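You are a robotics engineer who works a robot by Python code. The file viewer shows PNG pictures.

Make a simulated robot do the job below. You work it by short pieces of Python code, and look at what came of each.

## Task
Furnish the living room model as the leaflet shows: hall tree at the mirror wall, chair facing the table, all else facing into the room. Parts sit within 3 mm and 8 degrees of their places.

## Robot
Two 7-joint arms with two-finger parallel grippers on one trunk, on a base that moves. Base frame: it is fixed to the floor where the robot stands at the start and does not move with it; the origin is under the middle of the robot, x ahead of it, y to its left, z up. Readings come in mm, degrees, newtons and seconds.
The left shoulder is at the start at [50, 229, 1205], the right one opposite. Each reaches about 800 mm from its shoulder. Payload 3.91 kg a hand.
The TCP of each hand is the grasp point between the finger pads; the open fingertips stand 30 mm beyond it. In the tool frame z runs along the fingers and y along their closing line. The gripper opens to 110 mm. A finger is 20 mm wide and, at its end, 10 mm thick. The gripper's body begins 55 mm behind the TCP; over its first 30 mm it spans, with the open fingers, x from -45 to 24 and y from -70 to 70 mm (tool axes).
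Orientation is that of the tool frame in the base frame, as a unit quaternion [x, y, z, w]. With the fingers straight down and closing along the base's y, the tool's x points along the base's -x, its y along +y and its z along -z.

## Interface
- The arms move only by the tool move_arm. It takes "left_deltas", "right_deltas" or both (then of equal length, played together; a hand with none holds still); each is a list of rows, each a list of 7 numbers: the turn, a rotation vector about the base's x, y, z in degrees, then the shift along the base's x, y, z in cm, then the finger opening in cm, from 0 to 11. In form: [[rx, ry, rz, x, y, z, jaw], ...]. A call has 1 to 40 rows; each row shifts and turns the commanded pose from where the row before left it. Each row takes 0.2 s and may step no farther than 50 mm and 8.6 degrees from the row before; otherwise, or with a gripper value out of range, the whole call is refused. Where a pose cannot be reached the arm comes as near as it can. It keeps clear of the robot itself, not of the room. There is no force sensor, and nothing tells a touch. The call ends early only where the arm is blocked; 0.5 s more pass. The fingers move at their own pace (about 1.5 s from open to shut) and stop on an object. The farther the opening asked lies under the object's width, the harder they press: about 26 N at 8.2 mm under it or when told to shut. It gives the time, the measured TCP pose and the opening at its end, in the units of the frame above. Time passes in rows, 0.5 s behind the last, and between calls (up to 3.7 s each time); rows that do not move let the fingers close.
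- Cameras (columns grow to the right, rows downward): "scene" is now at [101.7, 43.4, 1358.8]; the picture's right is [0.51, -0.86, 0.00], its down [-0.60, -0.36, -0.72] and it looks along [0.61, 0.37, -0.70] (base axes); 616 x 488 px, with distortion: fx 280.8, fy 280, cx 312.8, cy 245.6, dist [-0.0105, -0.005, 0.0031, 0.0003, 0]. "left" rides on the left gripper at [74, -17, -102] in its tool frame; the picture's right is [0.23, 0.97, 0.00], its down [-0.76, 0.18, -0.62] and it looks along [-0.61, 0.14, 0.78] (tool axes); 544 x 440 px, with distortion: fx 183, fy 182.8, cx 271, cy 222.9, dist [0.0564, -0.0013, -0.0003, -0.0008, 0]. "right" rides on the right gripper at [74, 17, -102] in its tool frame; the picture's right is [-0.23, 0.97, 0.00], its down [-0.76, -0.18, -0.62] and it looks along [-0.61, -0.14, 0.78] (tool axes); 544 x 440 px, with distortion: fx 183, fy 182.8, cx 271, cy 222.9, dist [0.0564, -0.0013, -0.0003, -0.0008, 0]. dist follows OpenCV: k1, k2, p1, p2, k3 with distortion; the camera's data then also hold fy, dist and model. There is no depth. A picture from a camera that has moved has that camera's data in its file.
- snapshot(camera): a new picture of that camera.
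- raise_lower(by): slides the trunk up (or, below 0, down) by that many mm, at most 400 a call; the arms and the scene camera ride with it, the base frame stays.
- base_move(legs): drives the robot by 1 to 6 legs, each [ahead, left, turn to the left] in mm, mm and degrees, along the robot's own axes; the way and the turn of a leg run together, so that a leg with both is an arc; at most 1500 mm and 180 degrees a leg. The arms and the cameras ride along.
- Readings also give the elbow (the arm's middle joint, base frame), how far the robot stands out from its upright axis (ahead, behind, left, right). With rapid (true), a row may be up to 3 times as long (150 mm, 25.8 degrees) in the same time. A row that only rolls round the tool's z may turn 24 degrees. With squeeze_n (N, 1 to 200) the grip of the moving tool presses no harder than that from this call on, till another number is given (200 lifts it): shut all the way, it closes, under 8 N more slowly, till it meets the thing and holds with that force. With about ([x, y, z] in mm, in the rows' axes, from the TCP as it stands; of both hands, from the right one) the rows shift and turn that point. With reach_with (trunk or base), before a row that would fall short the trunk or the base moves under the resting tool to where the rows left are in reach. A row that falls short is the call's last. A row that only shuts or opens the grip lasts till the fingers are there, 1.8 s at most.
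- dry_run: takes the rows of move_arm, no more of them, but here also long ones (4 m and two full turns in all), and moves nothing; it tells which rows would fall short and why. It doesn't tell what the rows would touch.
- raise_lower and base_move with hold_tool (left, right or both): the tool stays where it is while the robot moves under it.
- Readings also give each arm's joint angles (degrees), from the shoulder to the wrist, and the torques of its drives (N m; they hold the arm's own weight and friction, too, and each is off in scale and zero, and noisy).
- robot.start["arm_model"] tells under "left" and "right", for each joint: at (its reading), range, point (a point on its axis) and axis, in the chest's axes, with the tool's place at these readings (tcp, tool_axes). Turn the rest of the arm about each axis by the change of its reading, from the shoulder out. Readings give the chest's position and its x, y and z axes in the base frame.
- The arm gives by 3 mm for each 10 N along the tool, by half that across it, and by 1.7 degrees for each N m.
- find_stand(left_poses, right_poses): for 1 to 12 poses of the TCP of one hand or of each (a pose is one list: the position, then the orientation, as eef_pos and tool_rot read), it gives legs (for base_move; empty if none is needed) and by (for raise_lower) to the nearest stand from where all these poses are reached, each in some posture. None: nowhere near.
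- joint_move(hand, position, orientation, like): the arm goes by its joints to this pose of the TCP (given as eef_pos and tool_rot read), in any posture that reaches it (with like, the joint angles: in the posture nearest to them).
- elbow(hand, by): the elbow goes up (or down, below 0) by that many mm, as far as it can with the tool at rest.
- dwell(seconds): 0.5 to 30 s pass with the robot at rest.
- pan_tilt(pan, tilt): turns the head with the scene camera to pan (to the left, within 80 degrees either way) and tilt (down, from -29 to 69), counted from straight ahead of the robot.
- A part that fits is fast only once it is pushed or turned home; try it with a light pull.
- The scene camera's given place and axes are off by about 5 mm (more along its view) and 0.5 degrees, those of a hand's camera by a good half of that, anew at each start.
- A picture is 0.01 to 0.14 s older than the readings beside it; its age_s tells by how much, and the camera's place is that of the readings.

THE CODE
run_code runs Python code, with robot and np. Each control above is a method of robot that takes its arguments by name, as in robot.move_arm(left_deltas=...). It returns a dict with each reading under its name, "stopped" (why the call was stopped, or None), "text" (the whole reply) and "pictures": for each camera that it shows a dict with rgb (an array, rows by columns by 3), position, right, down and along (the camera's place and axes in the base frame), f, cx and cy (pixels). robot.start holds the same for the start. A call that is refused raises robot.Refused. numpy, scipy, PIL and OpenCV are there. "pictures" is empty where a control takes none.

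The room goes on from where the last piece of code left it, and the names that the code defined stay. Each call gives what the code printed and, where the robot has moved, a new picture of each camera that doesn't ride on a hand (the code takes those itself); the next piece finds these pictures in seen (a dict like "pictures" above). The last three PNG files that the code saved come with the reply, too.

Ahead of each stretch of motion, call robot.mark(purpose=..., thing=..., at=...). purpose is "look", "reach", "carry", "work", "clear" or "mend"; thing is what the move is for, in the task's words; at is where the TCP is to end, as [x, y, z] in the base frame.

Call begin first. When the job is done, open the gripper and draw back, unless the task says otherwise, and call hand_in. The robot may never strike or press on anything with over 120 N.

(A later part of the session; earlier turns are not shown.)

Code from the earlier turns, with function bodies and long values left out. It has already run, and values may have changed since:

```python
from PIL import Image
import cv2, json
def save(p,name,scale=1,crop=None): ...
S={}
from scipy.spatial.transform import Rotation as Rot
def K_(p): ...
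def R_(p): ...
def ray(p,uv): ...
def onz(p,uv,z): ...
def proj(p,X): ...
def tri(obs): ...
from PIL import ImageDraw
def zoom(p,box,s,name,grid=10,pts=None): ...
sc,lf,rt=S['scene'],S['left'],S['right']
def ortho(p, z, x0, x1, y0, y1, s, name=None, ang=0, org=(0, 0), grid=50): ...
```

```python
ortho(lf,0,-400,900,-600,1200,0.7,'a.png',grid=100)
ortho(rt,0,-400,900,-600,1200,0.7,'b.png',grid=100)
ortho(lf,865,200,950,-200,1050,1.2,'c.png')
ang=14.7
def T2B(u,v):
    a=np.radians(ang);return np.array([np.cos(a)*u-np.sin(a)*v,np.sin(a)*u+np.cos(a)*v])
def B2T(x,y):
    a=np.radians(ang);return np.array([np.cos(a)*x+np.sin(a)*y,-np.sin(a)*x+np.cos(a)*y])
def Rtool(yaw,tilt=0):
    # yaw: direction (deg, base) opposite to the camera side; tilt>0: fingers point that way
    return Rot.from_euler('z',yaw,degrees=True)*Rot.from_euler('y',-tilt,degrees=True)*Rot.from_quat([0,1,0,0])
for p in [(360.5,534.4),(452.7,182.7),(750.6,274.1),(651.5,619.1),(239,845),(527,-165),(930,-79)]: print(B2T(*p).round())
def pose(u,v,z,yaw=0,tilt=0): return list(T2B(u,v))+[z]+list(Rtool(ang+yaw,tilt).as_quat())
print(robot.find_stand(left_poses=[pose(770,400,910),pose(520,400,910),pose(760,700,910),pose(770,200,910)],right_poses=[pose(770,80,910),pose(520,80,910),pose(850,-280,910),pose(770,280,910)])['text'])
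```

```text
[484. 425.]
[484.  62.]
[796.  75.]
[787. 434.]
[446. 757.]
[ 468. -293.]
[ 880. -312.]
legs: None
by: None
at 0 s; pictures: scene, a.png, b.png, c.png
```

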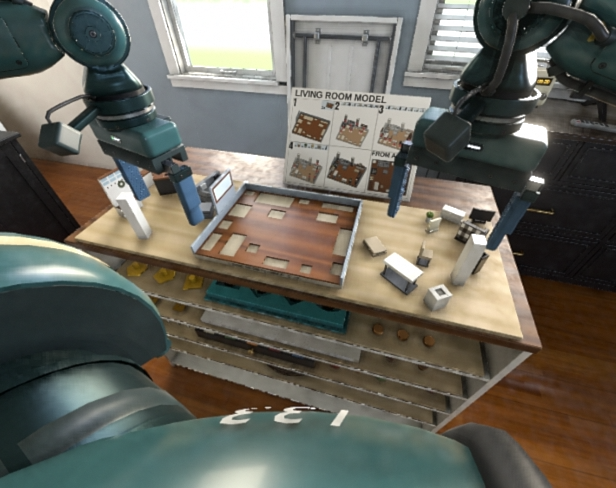

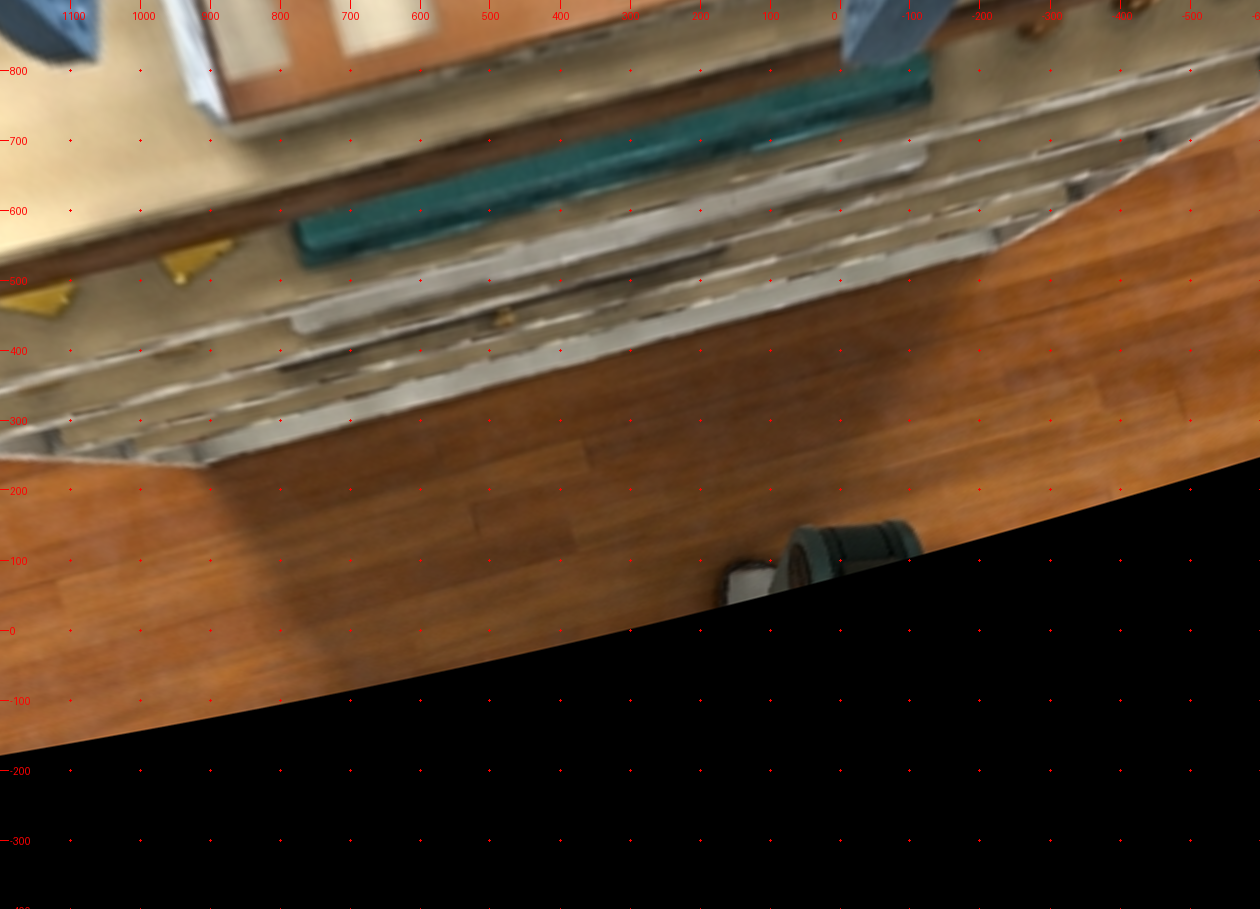

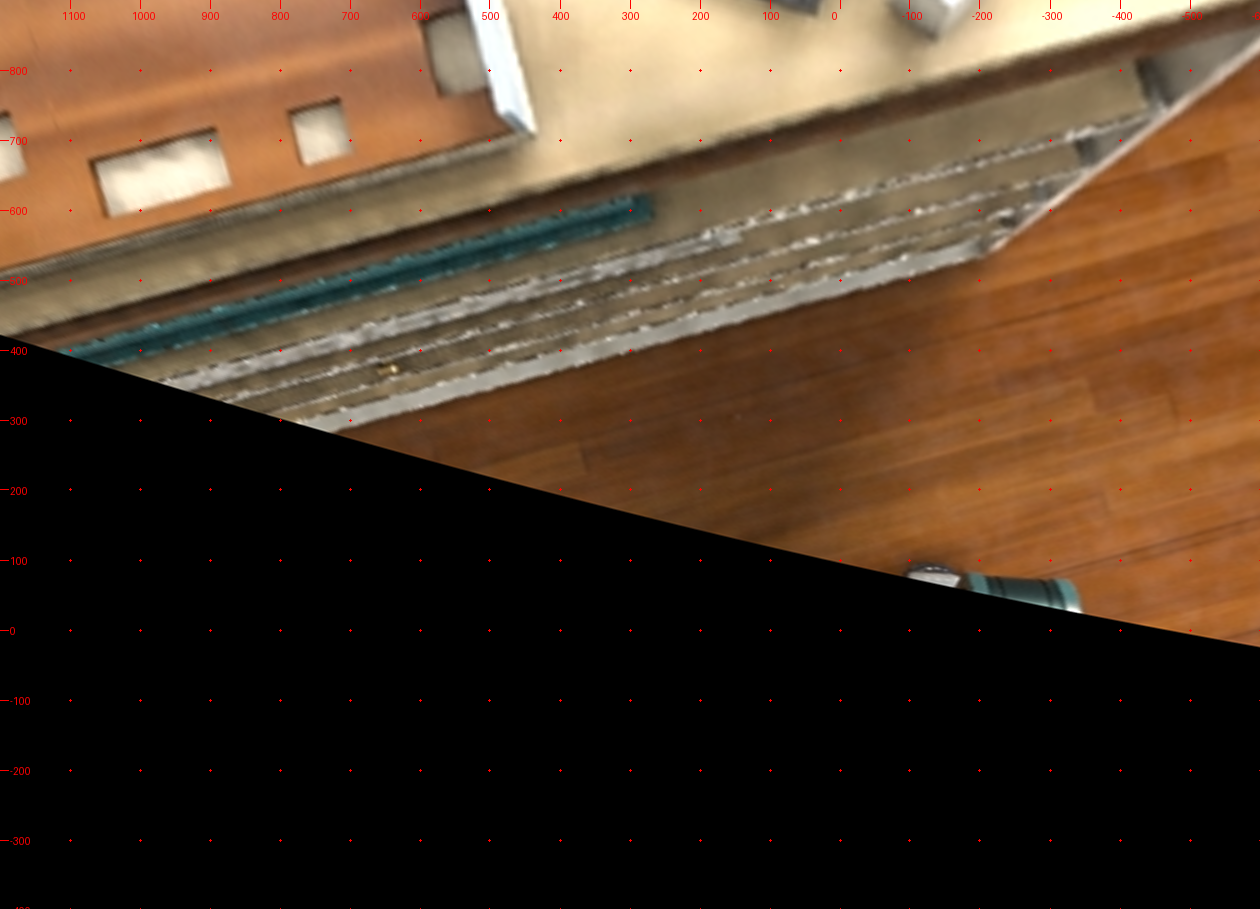

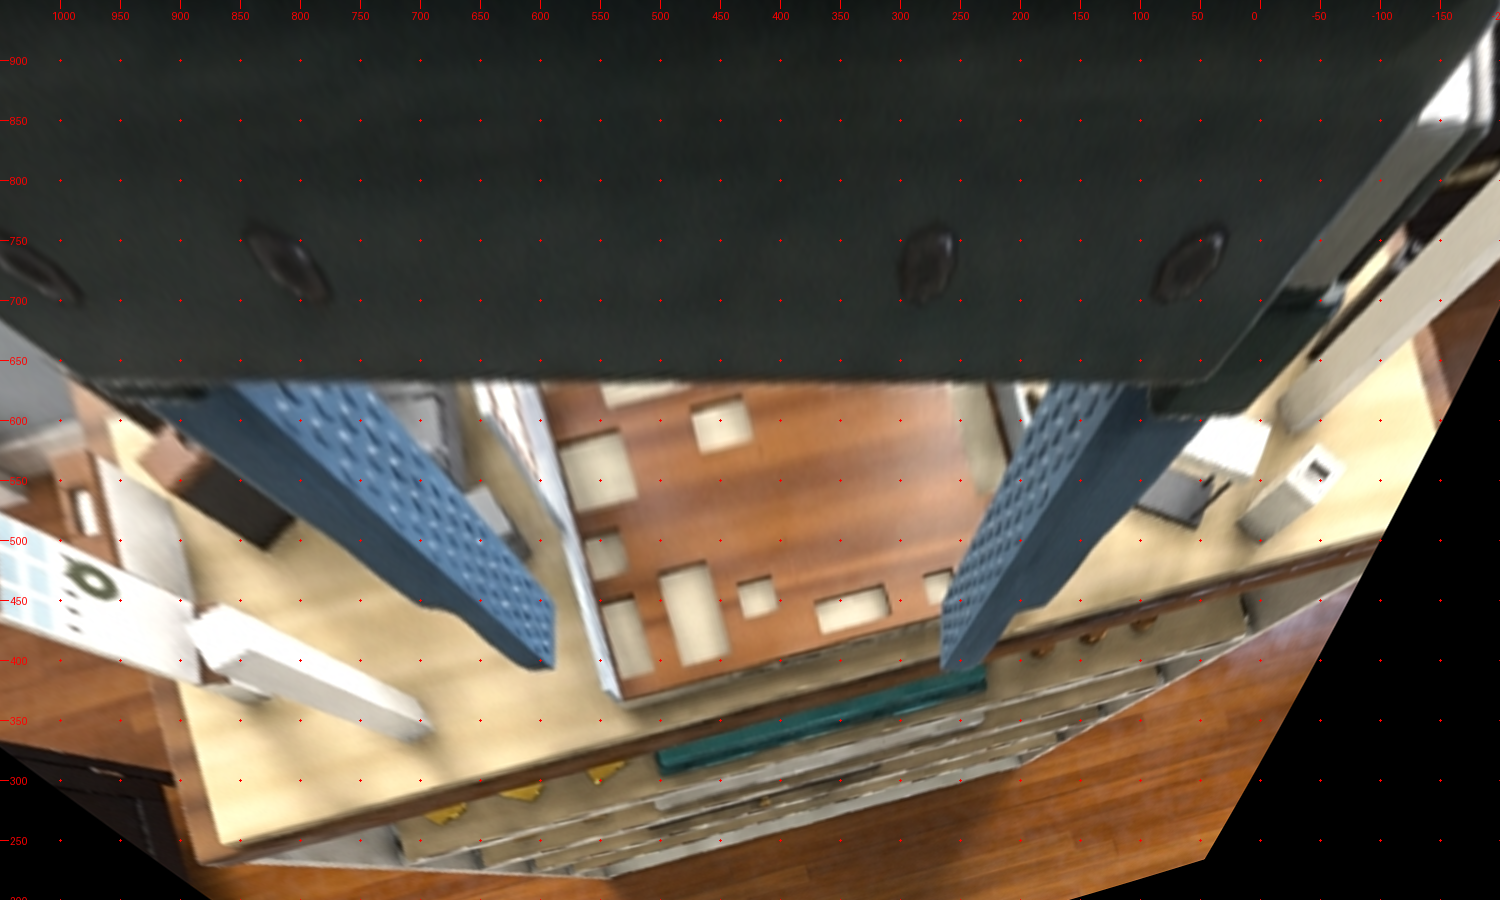

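```python
for u in [770,850,950,1050,1200]:
    r=robot.find_stand(left_poses=[pose(u,400,910)])
    print(u,r['text'].replace('\n',' '))
AM=robot.start['arm_model']
def fk(hand,q,full=False):
    m=AM[hand];R=np.eye(3);t=np.zeros(3);pts=[];axs=[]
    for i in range(7):
        a=R@np.array(m['axis'][i]);a/=np.linalg.norm(a);p=R@np.array(m['point'][i])+t
        pts.append(p);axs.append(a)
        Ri=Rot.from_rotvec(a*np.radians(q[i]-m['at'][i])).as_matrix()
        R=Ri@R;t=Ri@(t-p)+p
    P=R@np.array(m['tcp'])+t;Rt=R@np.array(m['tool_axes']).T
    return (P,Rt,np.array(pts),np.array(axs)) if full else (P,Rt)
for h in AM:
    P,Rt,pts,axs=fk(h,[0]*7,True);print(h,P.round(),Rt.round(2),pts.round(),axs.round(2),sep='\n')
zoom(lf,(140,0,260,50),8,'a.png');zoom(rt,(140,0,260,50),8,'b.png')
```

```text
770 legs: [[75.0, 225.0, 0.0], [0.0, 0.0, -15.0]] by: -100.0
850 legs: [[75.0, 300.0, 0.0], [0.0, 0.0, -30.0]] by: -100.0
950 legs: [[75.0, 300.0, 0.0], [0.0, 0.0, -60.0]] by: -100.0
1050 legs: [[1200.0, 900.0, 0.0], [0.0, 0.0, 60.0]] by: 0.0
1200 legs: [[1200.0, 900.0, 0.0], [0.0, 0.0, 15.0]] by: 0.0
left
[  50.  229. -800.]
[[-1. -0. -0.]
 [-0.  1. -0.]
 [ 0. -0. -1.]]
[[  50.  165.    0.]
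 [  50.  229.    0.]
 [  50.  229.  -93.]
 [  70.  229. -310.]
 [  50.  229. -406.]
 [  50.  229. -610.]
 [  50.  229. -665.]]
[[ 0. -1.  0.]
 [ 1.  0. -0.]
 [ 0.  0.  1.]
 [ 0. -1.  0.]
 [ 0.  0.  1.]
 [ 0. -1.  0.]
 [ 0.  0.  1.]]
right
[  50. -229. -800.]
[[-1. -0.  0.]
 [-0.  1.  0.]
 [-0.  0. -1.]]
[[  50. -165.    0.]
 [  50. -229.    0.]
 [  50. -229.  -93.]
 [  70. -229. -310.]
 [  50. -229. -406.]
 [  50. -229. -610.]
 [  50. -229. -665.]]
[[ 0. -1.  0.]
 [-1.  0.  0.]
 [ 0. -0. -1.]
 [-0. -1.  0.]
 [ 0.  0. -1.]
 [ 0. -1. -0.]
 [ 0.  0. -1.]]
at 0 s; pictures: scene, a.png, b.png
```

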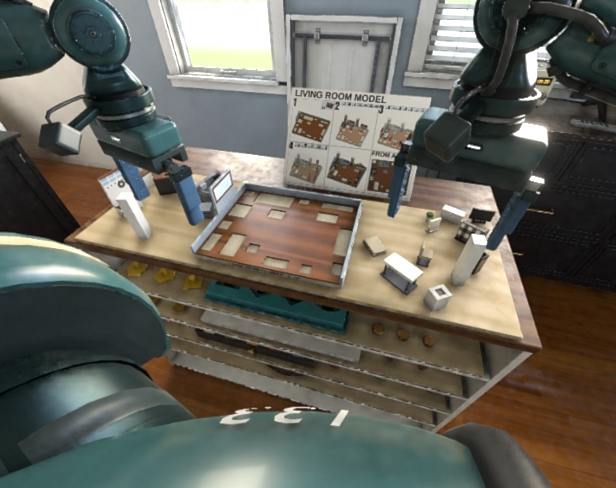

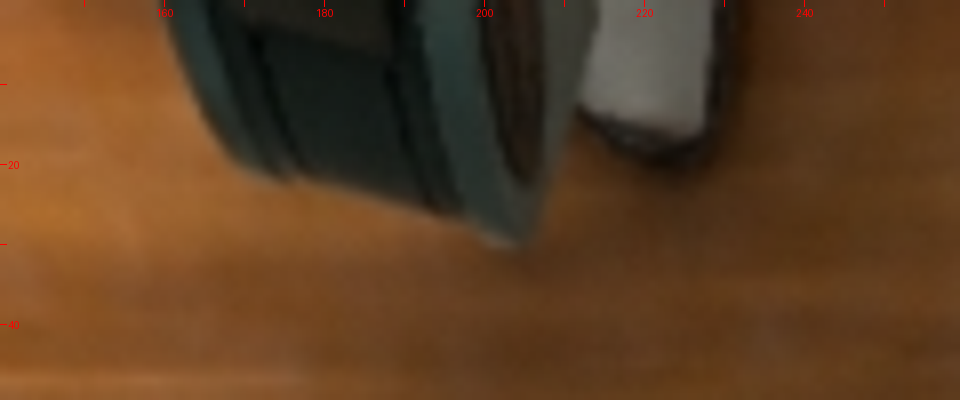

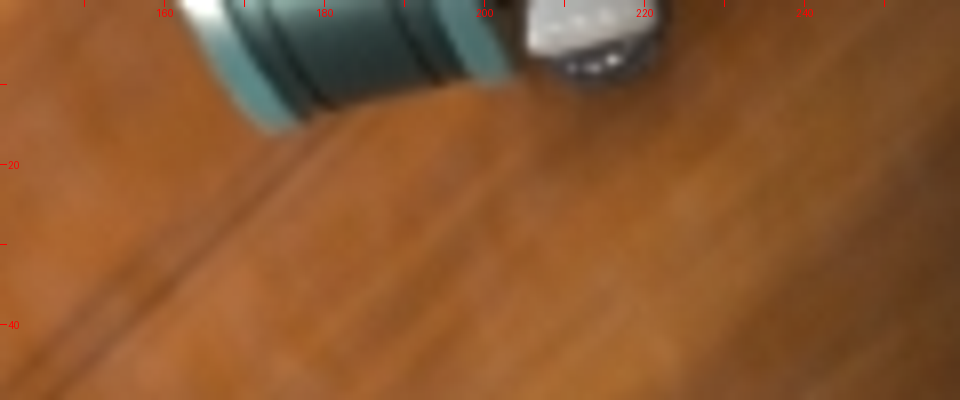

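```python
for v in [250,300,350,450,500]:
  for u in [800,900,980]:
    r=robot.find_stand(left_poses=[pose(u,v+200,910)],right_poses=[pose(u,v-200,910)]) if u<980 else robot.find_stand(left_poses=[pose(u,v,910)])
    L=r['legs']
    print(u,v,L,r['by'],B2T(*L[0][:2]).round() if L else None)
```

```text
800 250 None None None
900 250 None None None
980 250 [[1200.0, 900.0, 0.0], [0.0, 0.0, 90.0]] 0.0 [1389.  566.]
800 300 None None None
900 300 None None None
980 300 [[1200.0, 900.0, 0.0], [0.0, 0.0, 90.0]] 0.0 [1389.  566.]
800 350 None None None
900 350 None None None
980 350 [[1200.0, 900.0, 0.0], [0.0, 0.0, 60.0]] -100.0 [1389.  566.]
800 450 None None None
900 450 [[1200.0, 900.0, 0.0], [0.0, 0.0, 15.0]] -100.0 [1389.  566.]
980 450 [[1200.0, 900.0, 0.0], [0.0, 0.0, 60.0]] 0.0 [1389.  566.]
800 500 None None None
900 500 [[1200.0, 900.0, 0.0], [0.0, 0.0, 15.0]] -100.0 [1389.  566.]
980 500 [[1200.0, 900.0, 0.0], [0.0, 0.0, 30.0]] -100.0 [1389.  566.]
at 0 s; pictures: scene
```

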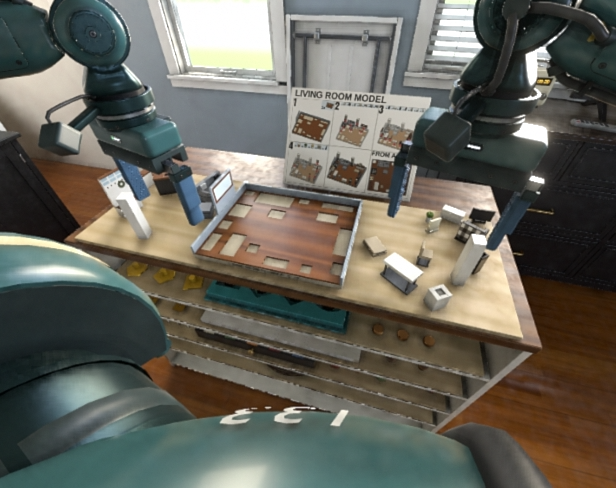

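```python
for v in [200,250,300,380]:
  for u in [700,740,770]:
    r=robot.find_stand(left_poses=[pose(u,v+229,910)],right_poses=[pose(u,v-229,910)])
    L=r['legs']
    print(u,v,L,r['by'],B2T(*L[0][:2]).round() if L else None)
```

```text
700 200 [[75.0, 300.0, 0.0], [0.0, 0.0, 15.0]] -100.0 [149. 271.]
740 200 [[75.0, 300.0, 0.0], [0.0, 0.0, 15.0]] -100.0 [149. 271.]
770 200 [[75.0, 300.0, 0.0], [0.0, 0.0, 15.0]] -100.0 [149. 271.]
700 250 [[75.0, 300.0, 0.0], [0.0, 0.0, 15.0]] -100.0 [149. 271.]
740 250 [[75.0, 300.0, 0.0], [0.0, 0.0, 15.0]] -100.0 [149. 271.]
770 250 [[75.0, 300.0, 0.0], [0.0, 0.0, 15.0]] -100.0 [149. 271.]
700 300 [[75.0, 300.0, 0.0], [0.0, 0.0, 15.0]] -100.0 [149. 271.]
740 300 [[75.0, 300.0, 0.0], [0.0, 0.0, 15.0]] -100.0 [149. 271.]
770 300 [[75.0, 300.0, 0.0], [0.0, 0.0, 15.0]] -100.0 [149. 271.]
700 380 [[75.0, 300.0, 0.0], [0.0, 0.0, 15.0]] -100.0 [149. 271.]
740 380 [[75.0, 300.0, 0.0], [0.0, 0.0, 15.0]] -100.0 [149. 271.]
770 380 None None None
at 0 s; pictures: scene
```

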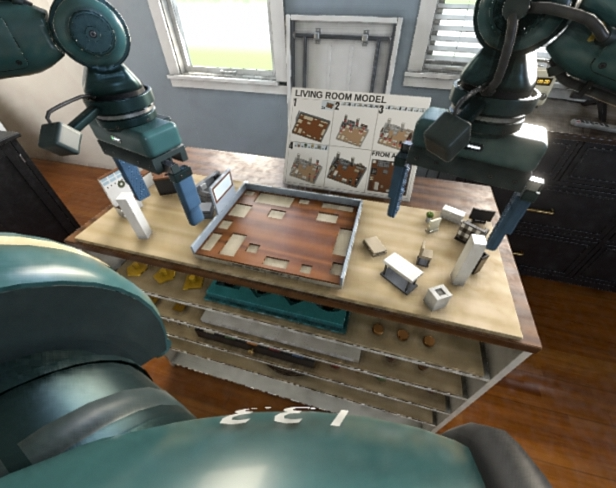

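```python
print(onz(sc,[(75,228)],0), onz(lf,[(500,190)],0))
D=T2B(178,246); th=ang+0.3
h=np.radians(-0.3+th/2); k=np.sinc(np.radians(th/2)/np.pi)
leg=[(D[0]*np.cos(h)+D[1]*np.sin(h))/k,(-D[0]*np.sin(h)+D[1]*np.cos(h))/k,th]
print(D,leg)
robot.mark(purpose="reach",thing="living room model",at=list(T2B(178+415,246+43))+[1160])
r=robot.base_move(legs=[[float(x) for x in leg]])
print(r['text'])
r=robot.pan_tilt(pan=0,tilt=45)
LOG=[]
def snap(c):
    r=robot.snapshot(camera=c);p=r['pictures'][c];p['cam']=c;p['id']=len(LOG);p['st']={k:v for k,v in STATE.items() if k not in('pictures','text')};LOG.append(p);return p
for c in S: S[c]['cam']=c;S[c]['id']=len(LOG);S[c]['st']={k:v for k,v in robot.start.items() if k not in('pictures','text','arm_model')};LOG.append(S[c])
STATE=r
s1,l1,r1=snap('scene'),snap('left'),snap('right')
save(s1,'a.png',2.5);save(l1,'b.png',2);save(r1,'c.png',2)
```

```text
[[ 547.45374907 2394.04454306    0.        ]] [[ 511.70229034 2131.22437706    0.        ]]
[109.74920563 283.11678132] [np.float64(144.78085141670877), np.float64(267.8934900339952), 15.0]
clock: 7.0
left_eef_pos: [283.3, 719.0, 1136.6]
left_tool_rot: [-0.12, 0.993, 0.0, 0.0]
left_opening: 109.8
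left_joint angles: [30.6, 113.3, -17.2, 125.5, 115.1, -90.5, 25.9]
left_joint torques: [4.06, 8.74, 5.46, -2.55, 0.04, 0.05, -0.08]
left_elbow: [-14.6, 761.8, 1316.6]
right_eef_pos: [495.5, 399.8, 1158.1]
right_tool_rot: [-0.121, 0.993, 0.0, 0.0]
right_opening: 110.0
right_joint angles: [103.9, 6.7, -80.7, 85.3, -76.8, 101.8, -98.8]
right_joint torques: [12.55, 1.44, 5.39, -2.27, -0.06, -0.09, 0.05]
right_elbow: [502.7, 106.6, 1281.2]
trunk travel left (down, up): [-425.0, 78.0]
robot x, y, heading: [104.2, 261.0, 13.8]
stands out: [459.0, 295.0, 587.0, 303.0]
chest position: [104.1, 260.7, 1205.3]
chest axes: [[0.9706, 0.2409, 0.0], [-0.2409, 0.9706, 0.0], [0.0, 0.0, 1.0]]
head pan, tilt: [30.9, 44.3]
stopped in leg 1: the robot was blocked (the scanner: something stands in the base's way); the commanded pose is now the measured one
at 8 s; pictures: scene, a.png, b.png, c.png
```

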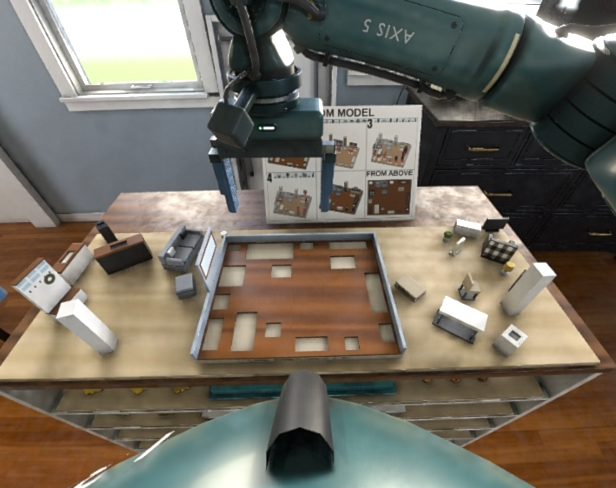

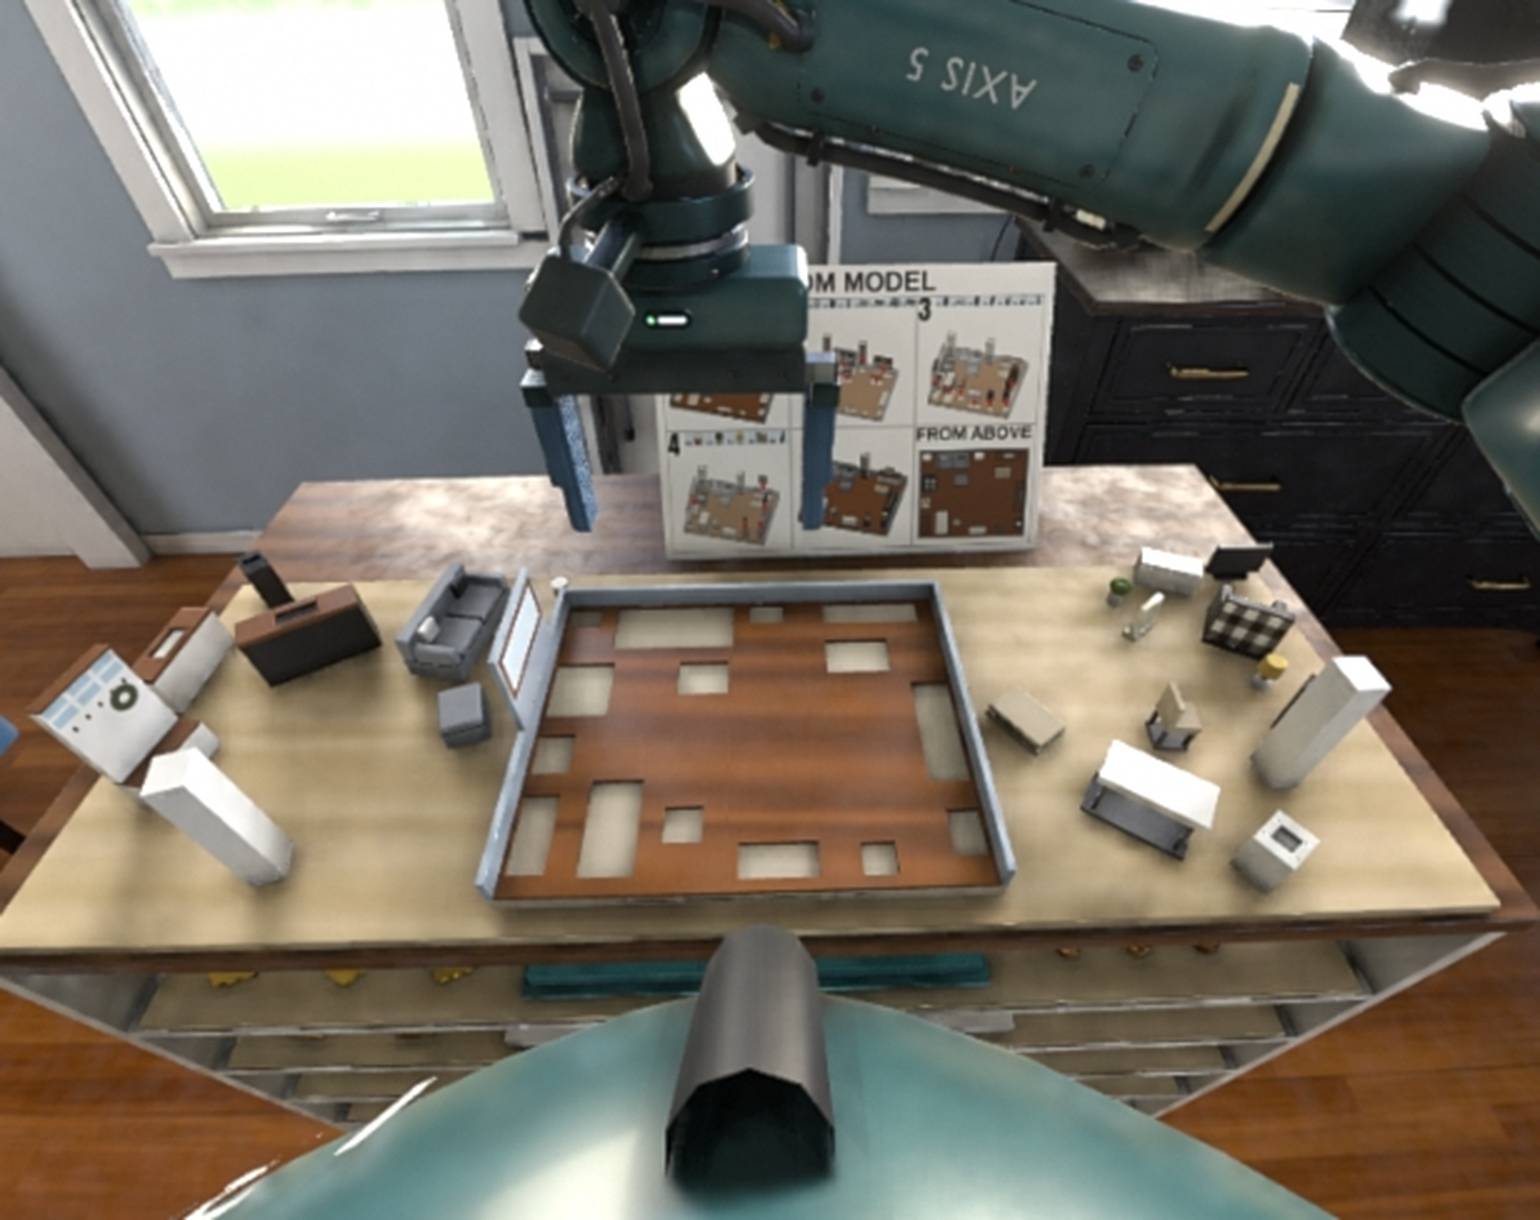

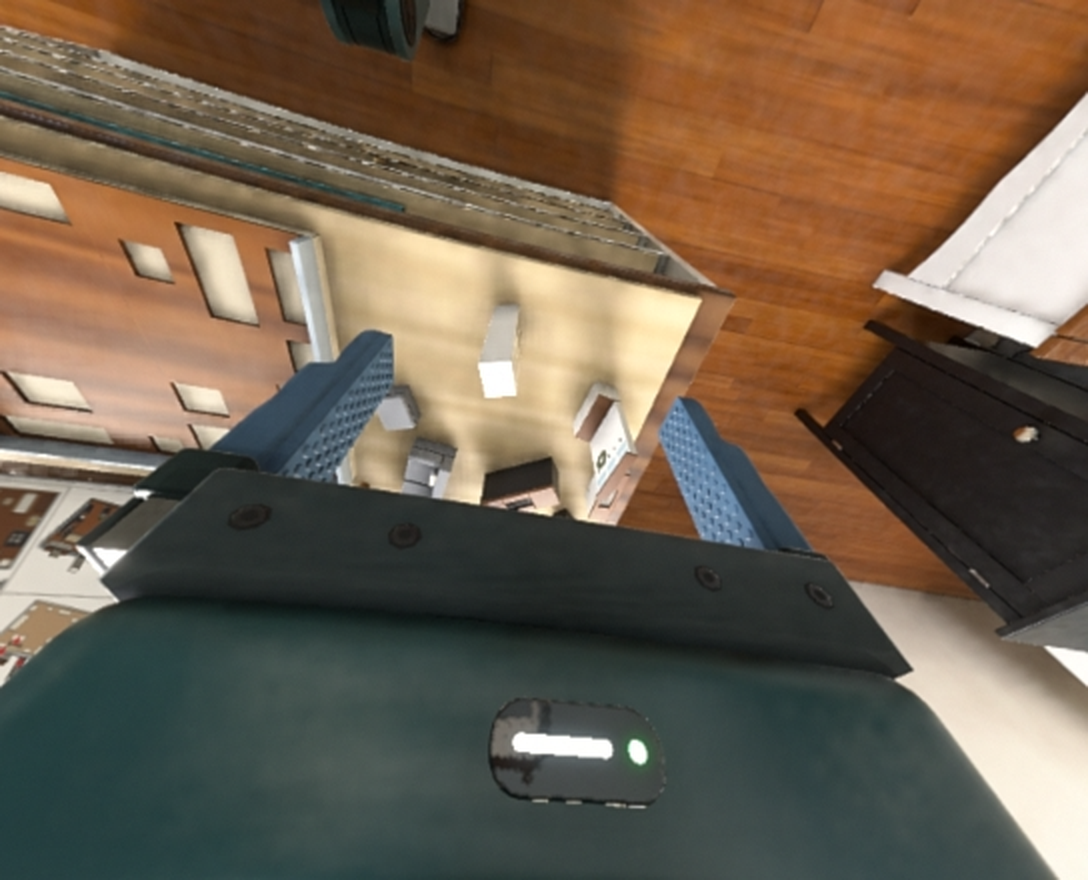

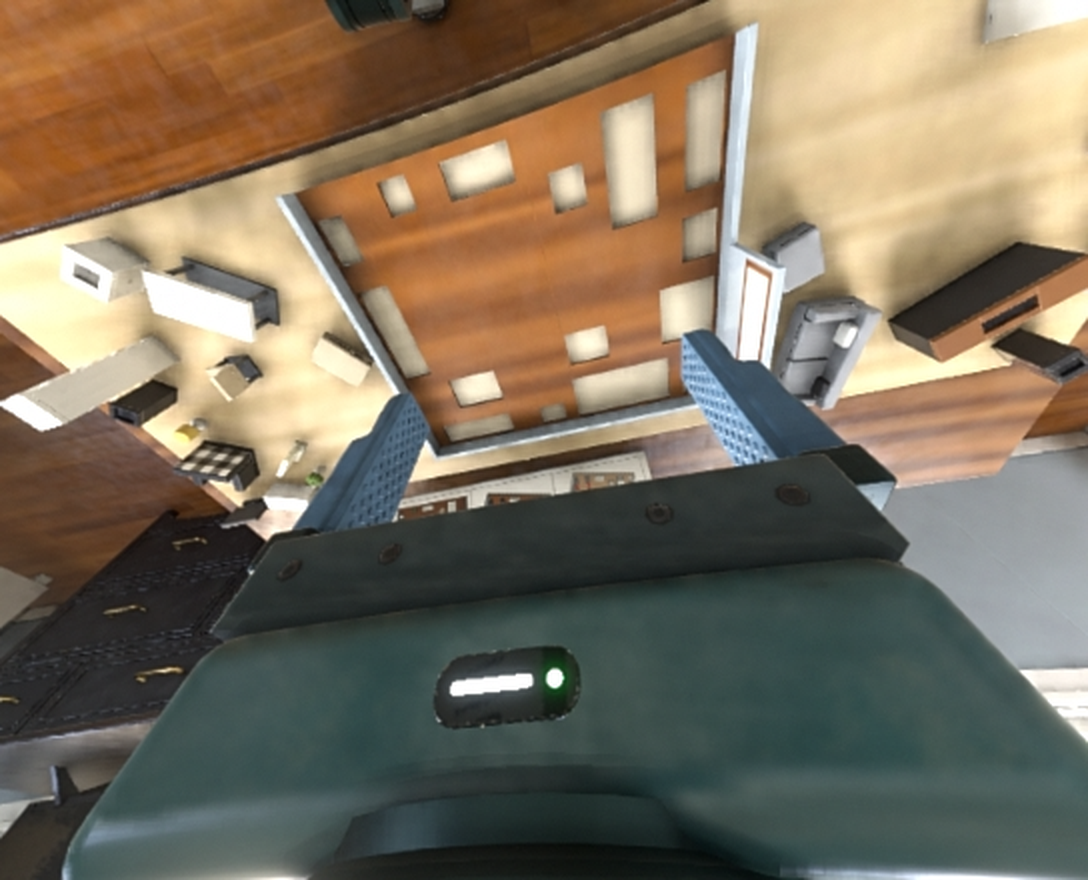

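```python
print(STATE['text'])
zoom(s1,(385,200,565,365),7,'a.png')
zoom(s1,(5,210,235,365),6,'b.png')
zoom(s1,(255,100,430,230),8,'c.png')
```

```text
clock: 8.4
left_eef_pos: [283.3, 719.0, 1136.6]
left_tool_rot: [-0.12, 0.993, 0.0, 0.0]
left_opening: 109.8
left_joint angles: [30.6, 113.3, -17.2, 125.5, 115.1, -90.5, 25.9]
left_joint torques: [3.82, 8.61, 5.19, -2.43, 0.01, -0.02, -0.07]
left_elbow: [-14.6, 761.8, 1316.6]
right_eef_pos: [495.5, 399.8, 1158.1]
right_tool_rot: [-0.121, 0.993, 0.0, 0.0]
right_opening: 110.0
right_joint angles: [103.9, 6.7, -80.7, 85.3, -76.8, 101.8, -98.8]
right_joint torques: [12.5, 1.47, 5.41, -2.26, -0.07, -0.09, 0.04]
right_elbow: [502.7, 106.6, 1281.2]
trunk travel left (down, up): [-425.0, 78.0]
robot x, y, heading: [104.2, 261.0, 13.8]
stands out: [459.0, 295.0, 587.0, 303.0]
chest position: [104.1, 260.7, 1205.3]
chest axes: [[0.9705, 0.2409, 0.0], [-0.2409, 0.9705, 0.0], [0.0, 0.0, 1.0]]
head pan, tilt: [0.0, 45.1]
at 8 s; pictures: a.png, b.png, c.png
```

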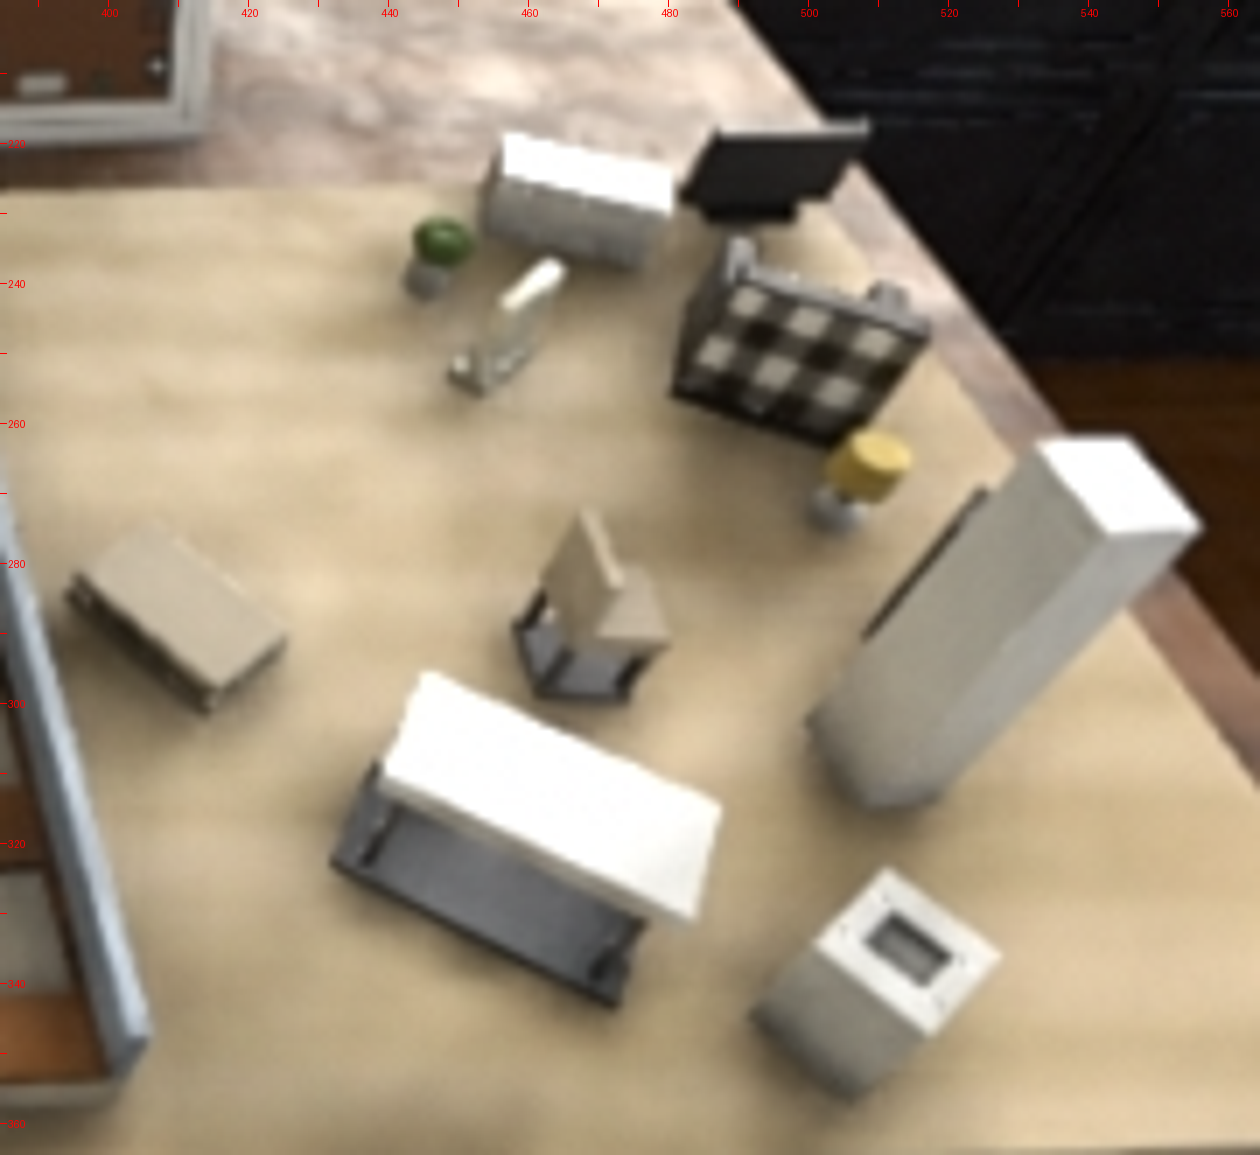

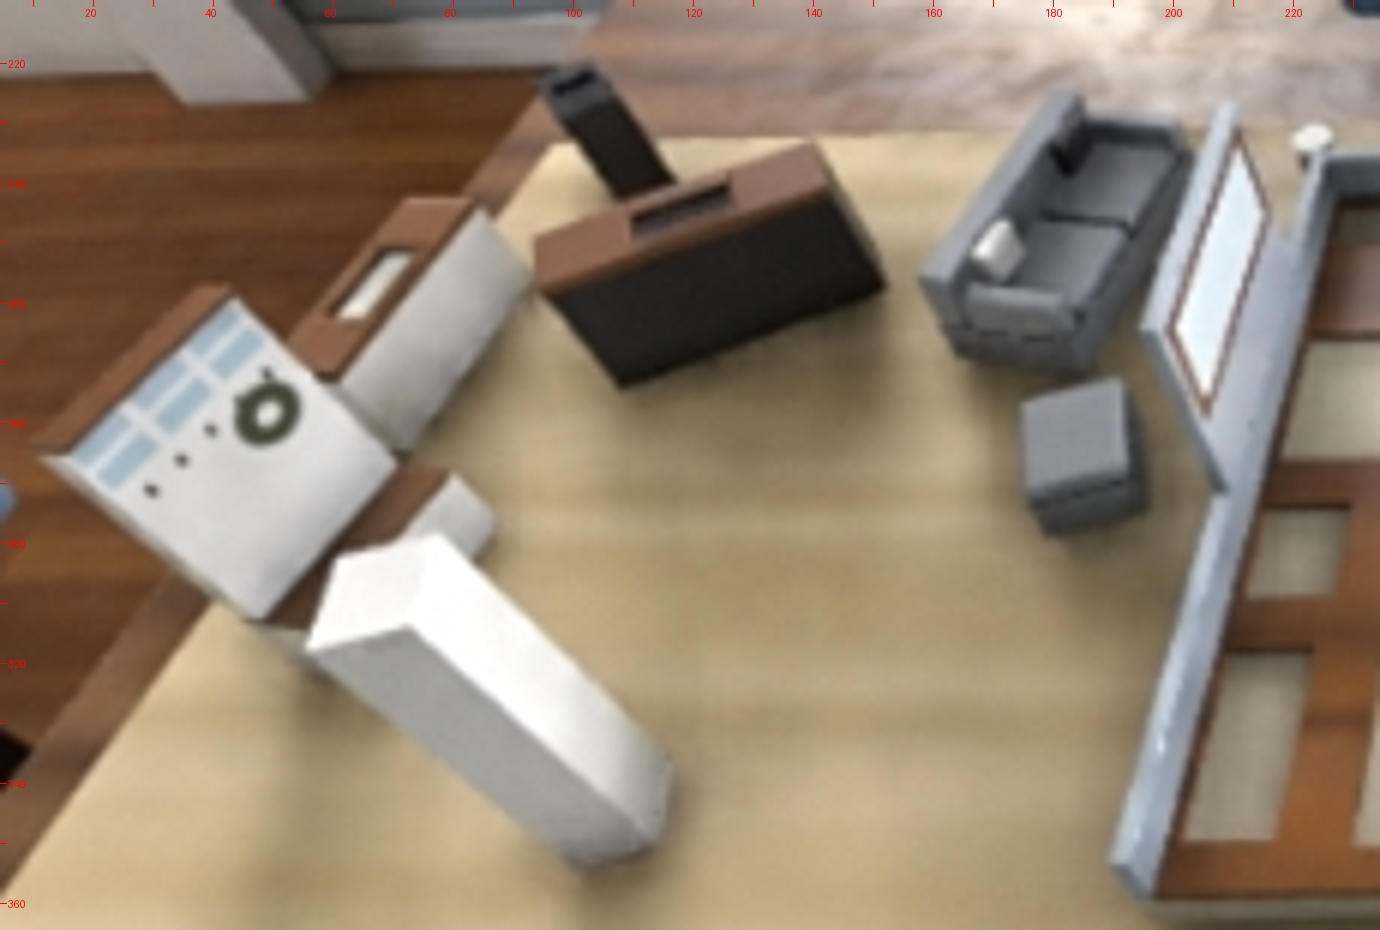

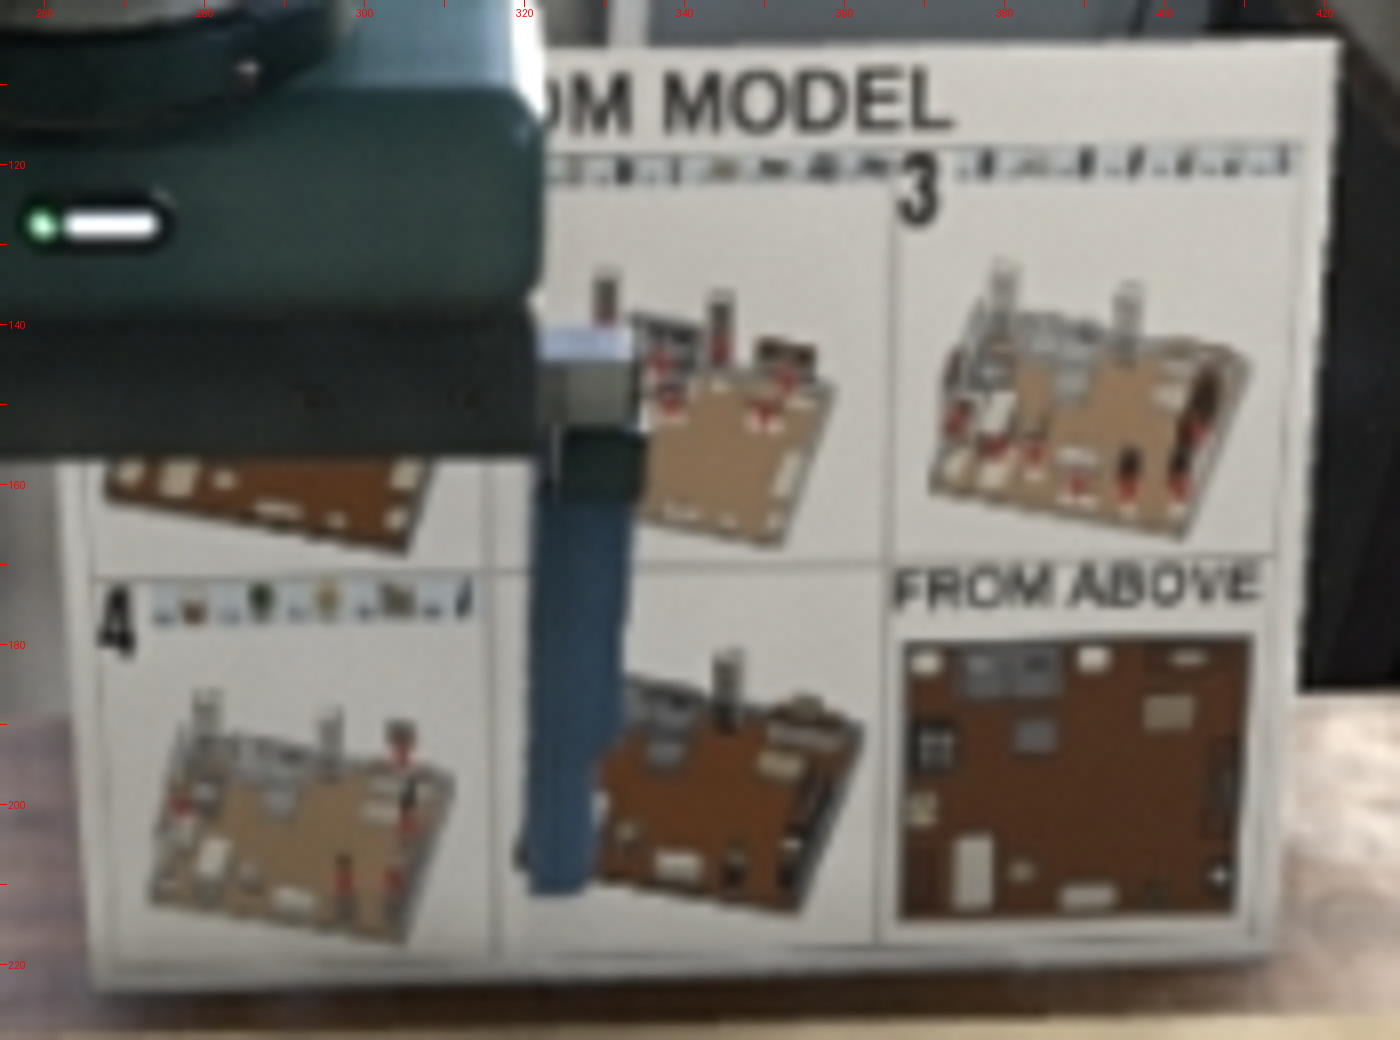

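```python
def TT(X): X=np.array(X);return np.r_[B2T(X[0],X[1]),X[2]].round(1)
LP=[]
for a,b in [((430.5,96.5),(422,104.5)),((409.5,201),(414,219)),((282.5,184),(266,223.5))]:
    X,e=tri([(sc,a),(s1,b)]);print(TT(X),e);LP.append(X)
ortho(s1,865,420,900,-350,800,1.3,'a.png',ang=ang)
ortho(r1,865,420,900,-350,800,1.3,'b.png',ang=ang)
ortho(l1,865,420,900,-350,800,1.3,'c.png',ang=ang)
```

```text
[1030.5  -63.8 1111.6] [array([-0.1,  0.2]), array([ 0.1, -0.2])]
[892.5 -72.3 846.3] [array([ 0.1, -0.1]), array([-0. ,  0.1])]
[884.  348.6 840.3] [array([ 0.3, -0.3]), array([-0.2,  0.4])]
at 8 s; pictures: a.png, b.png, c.png
```

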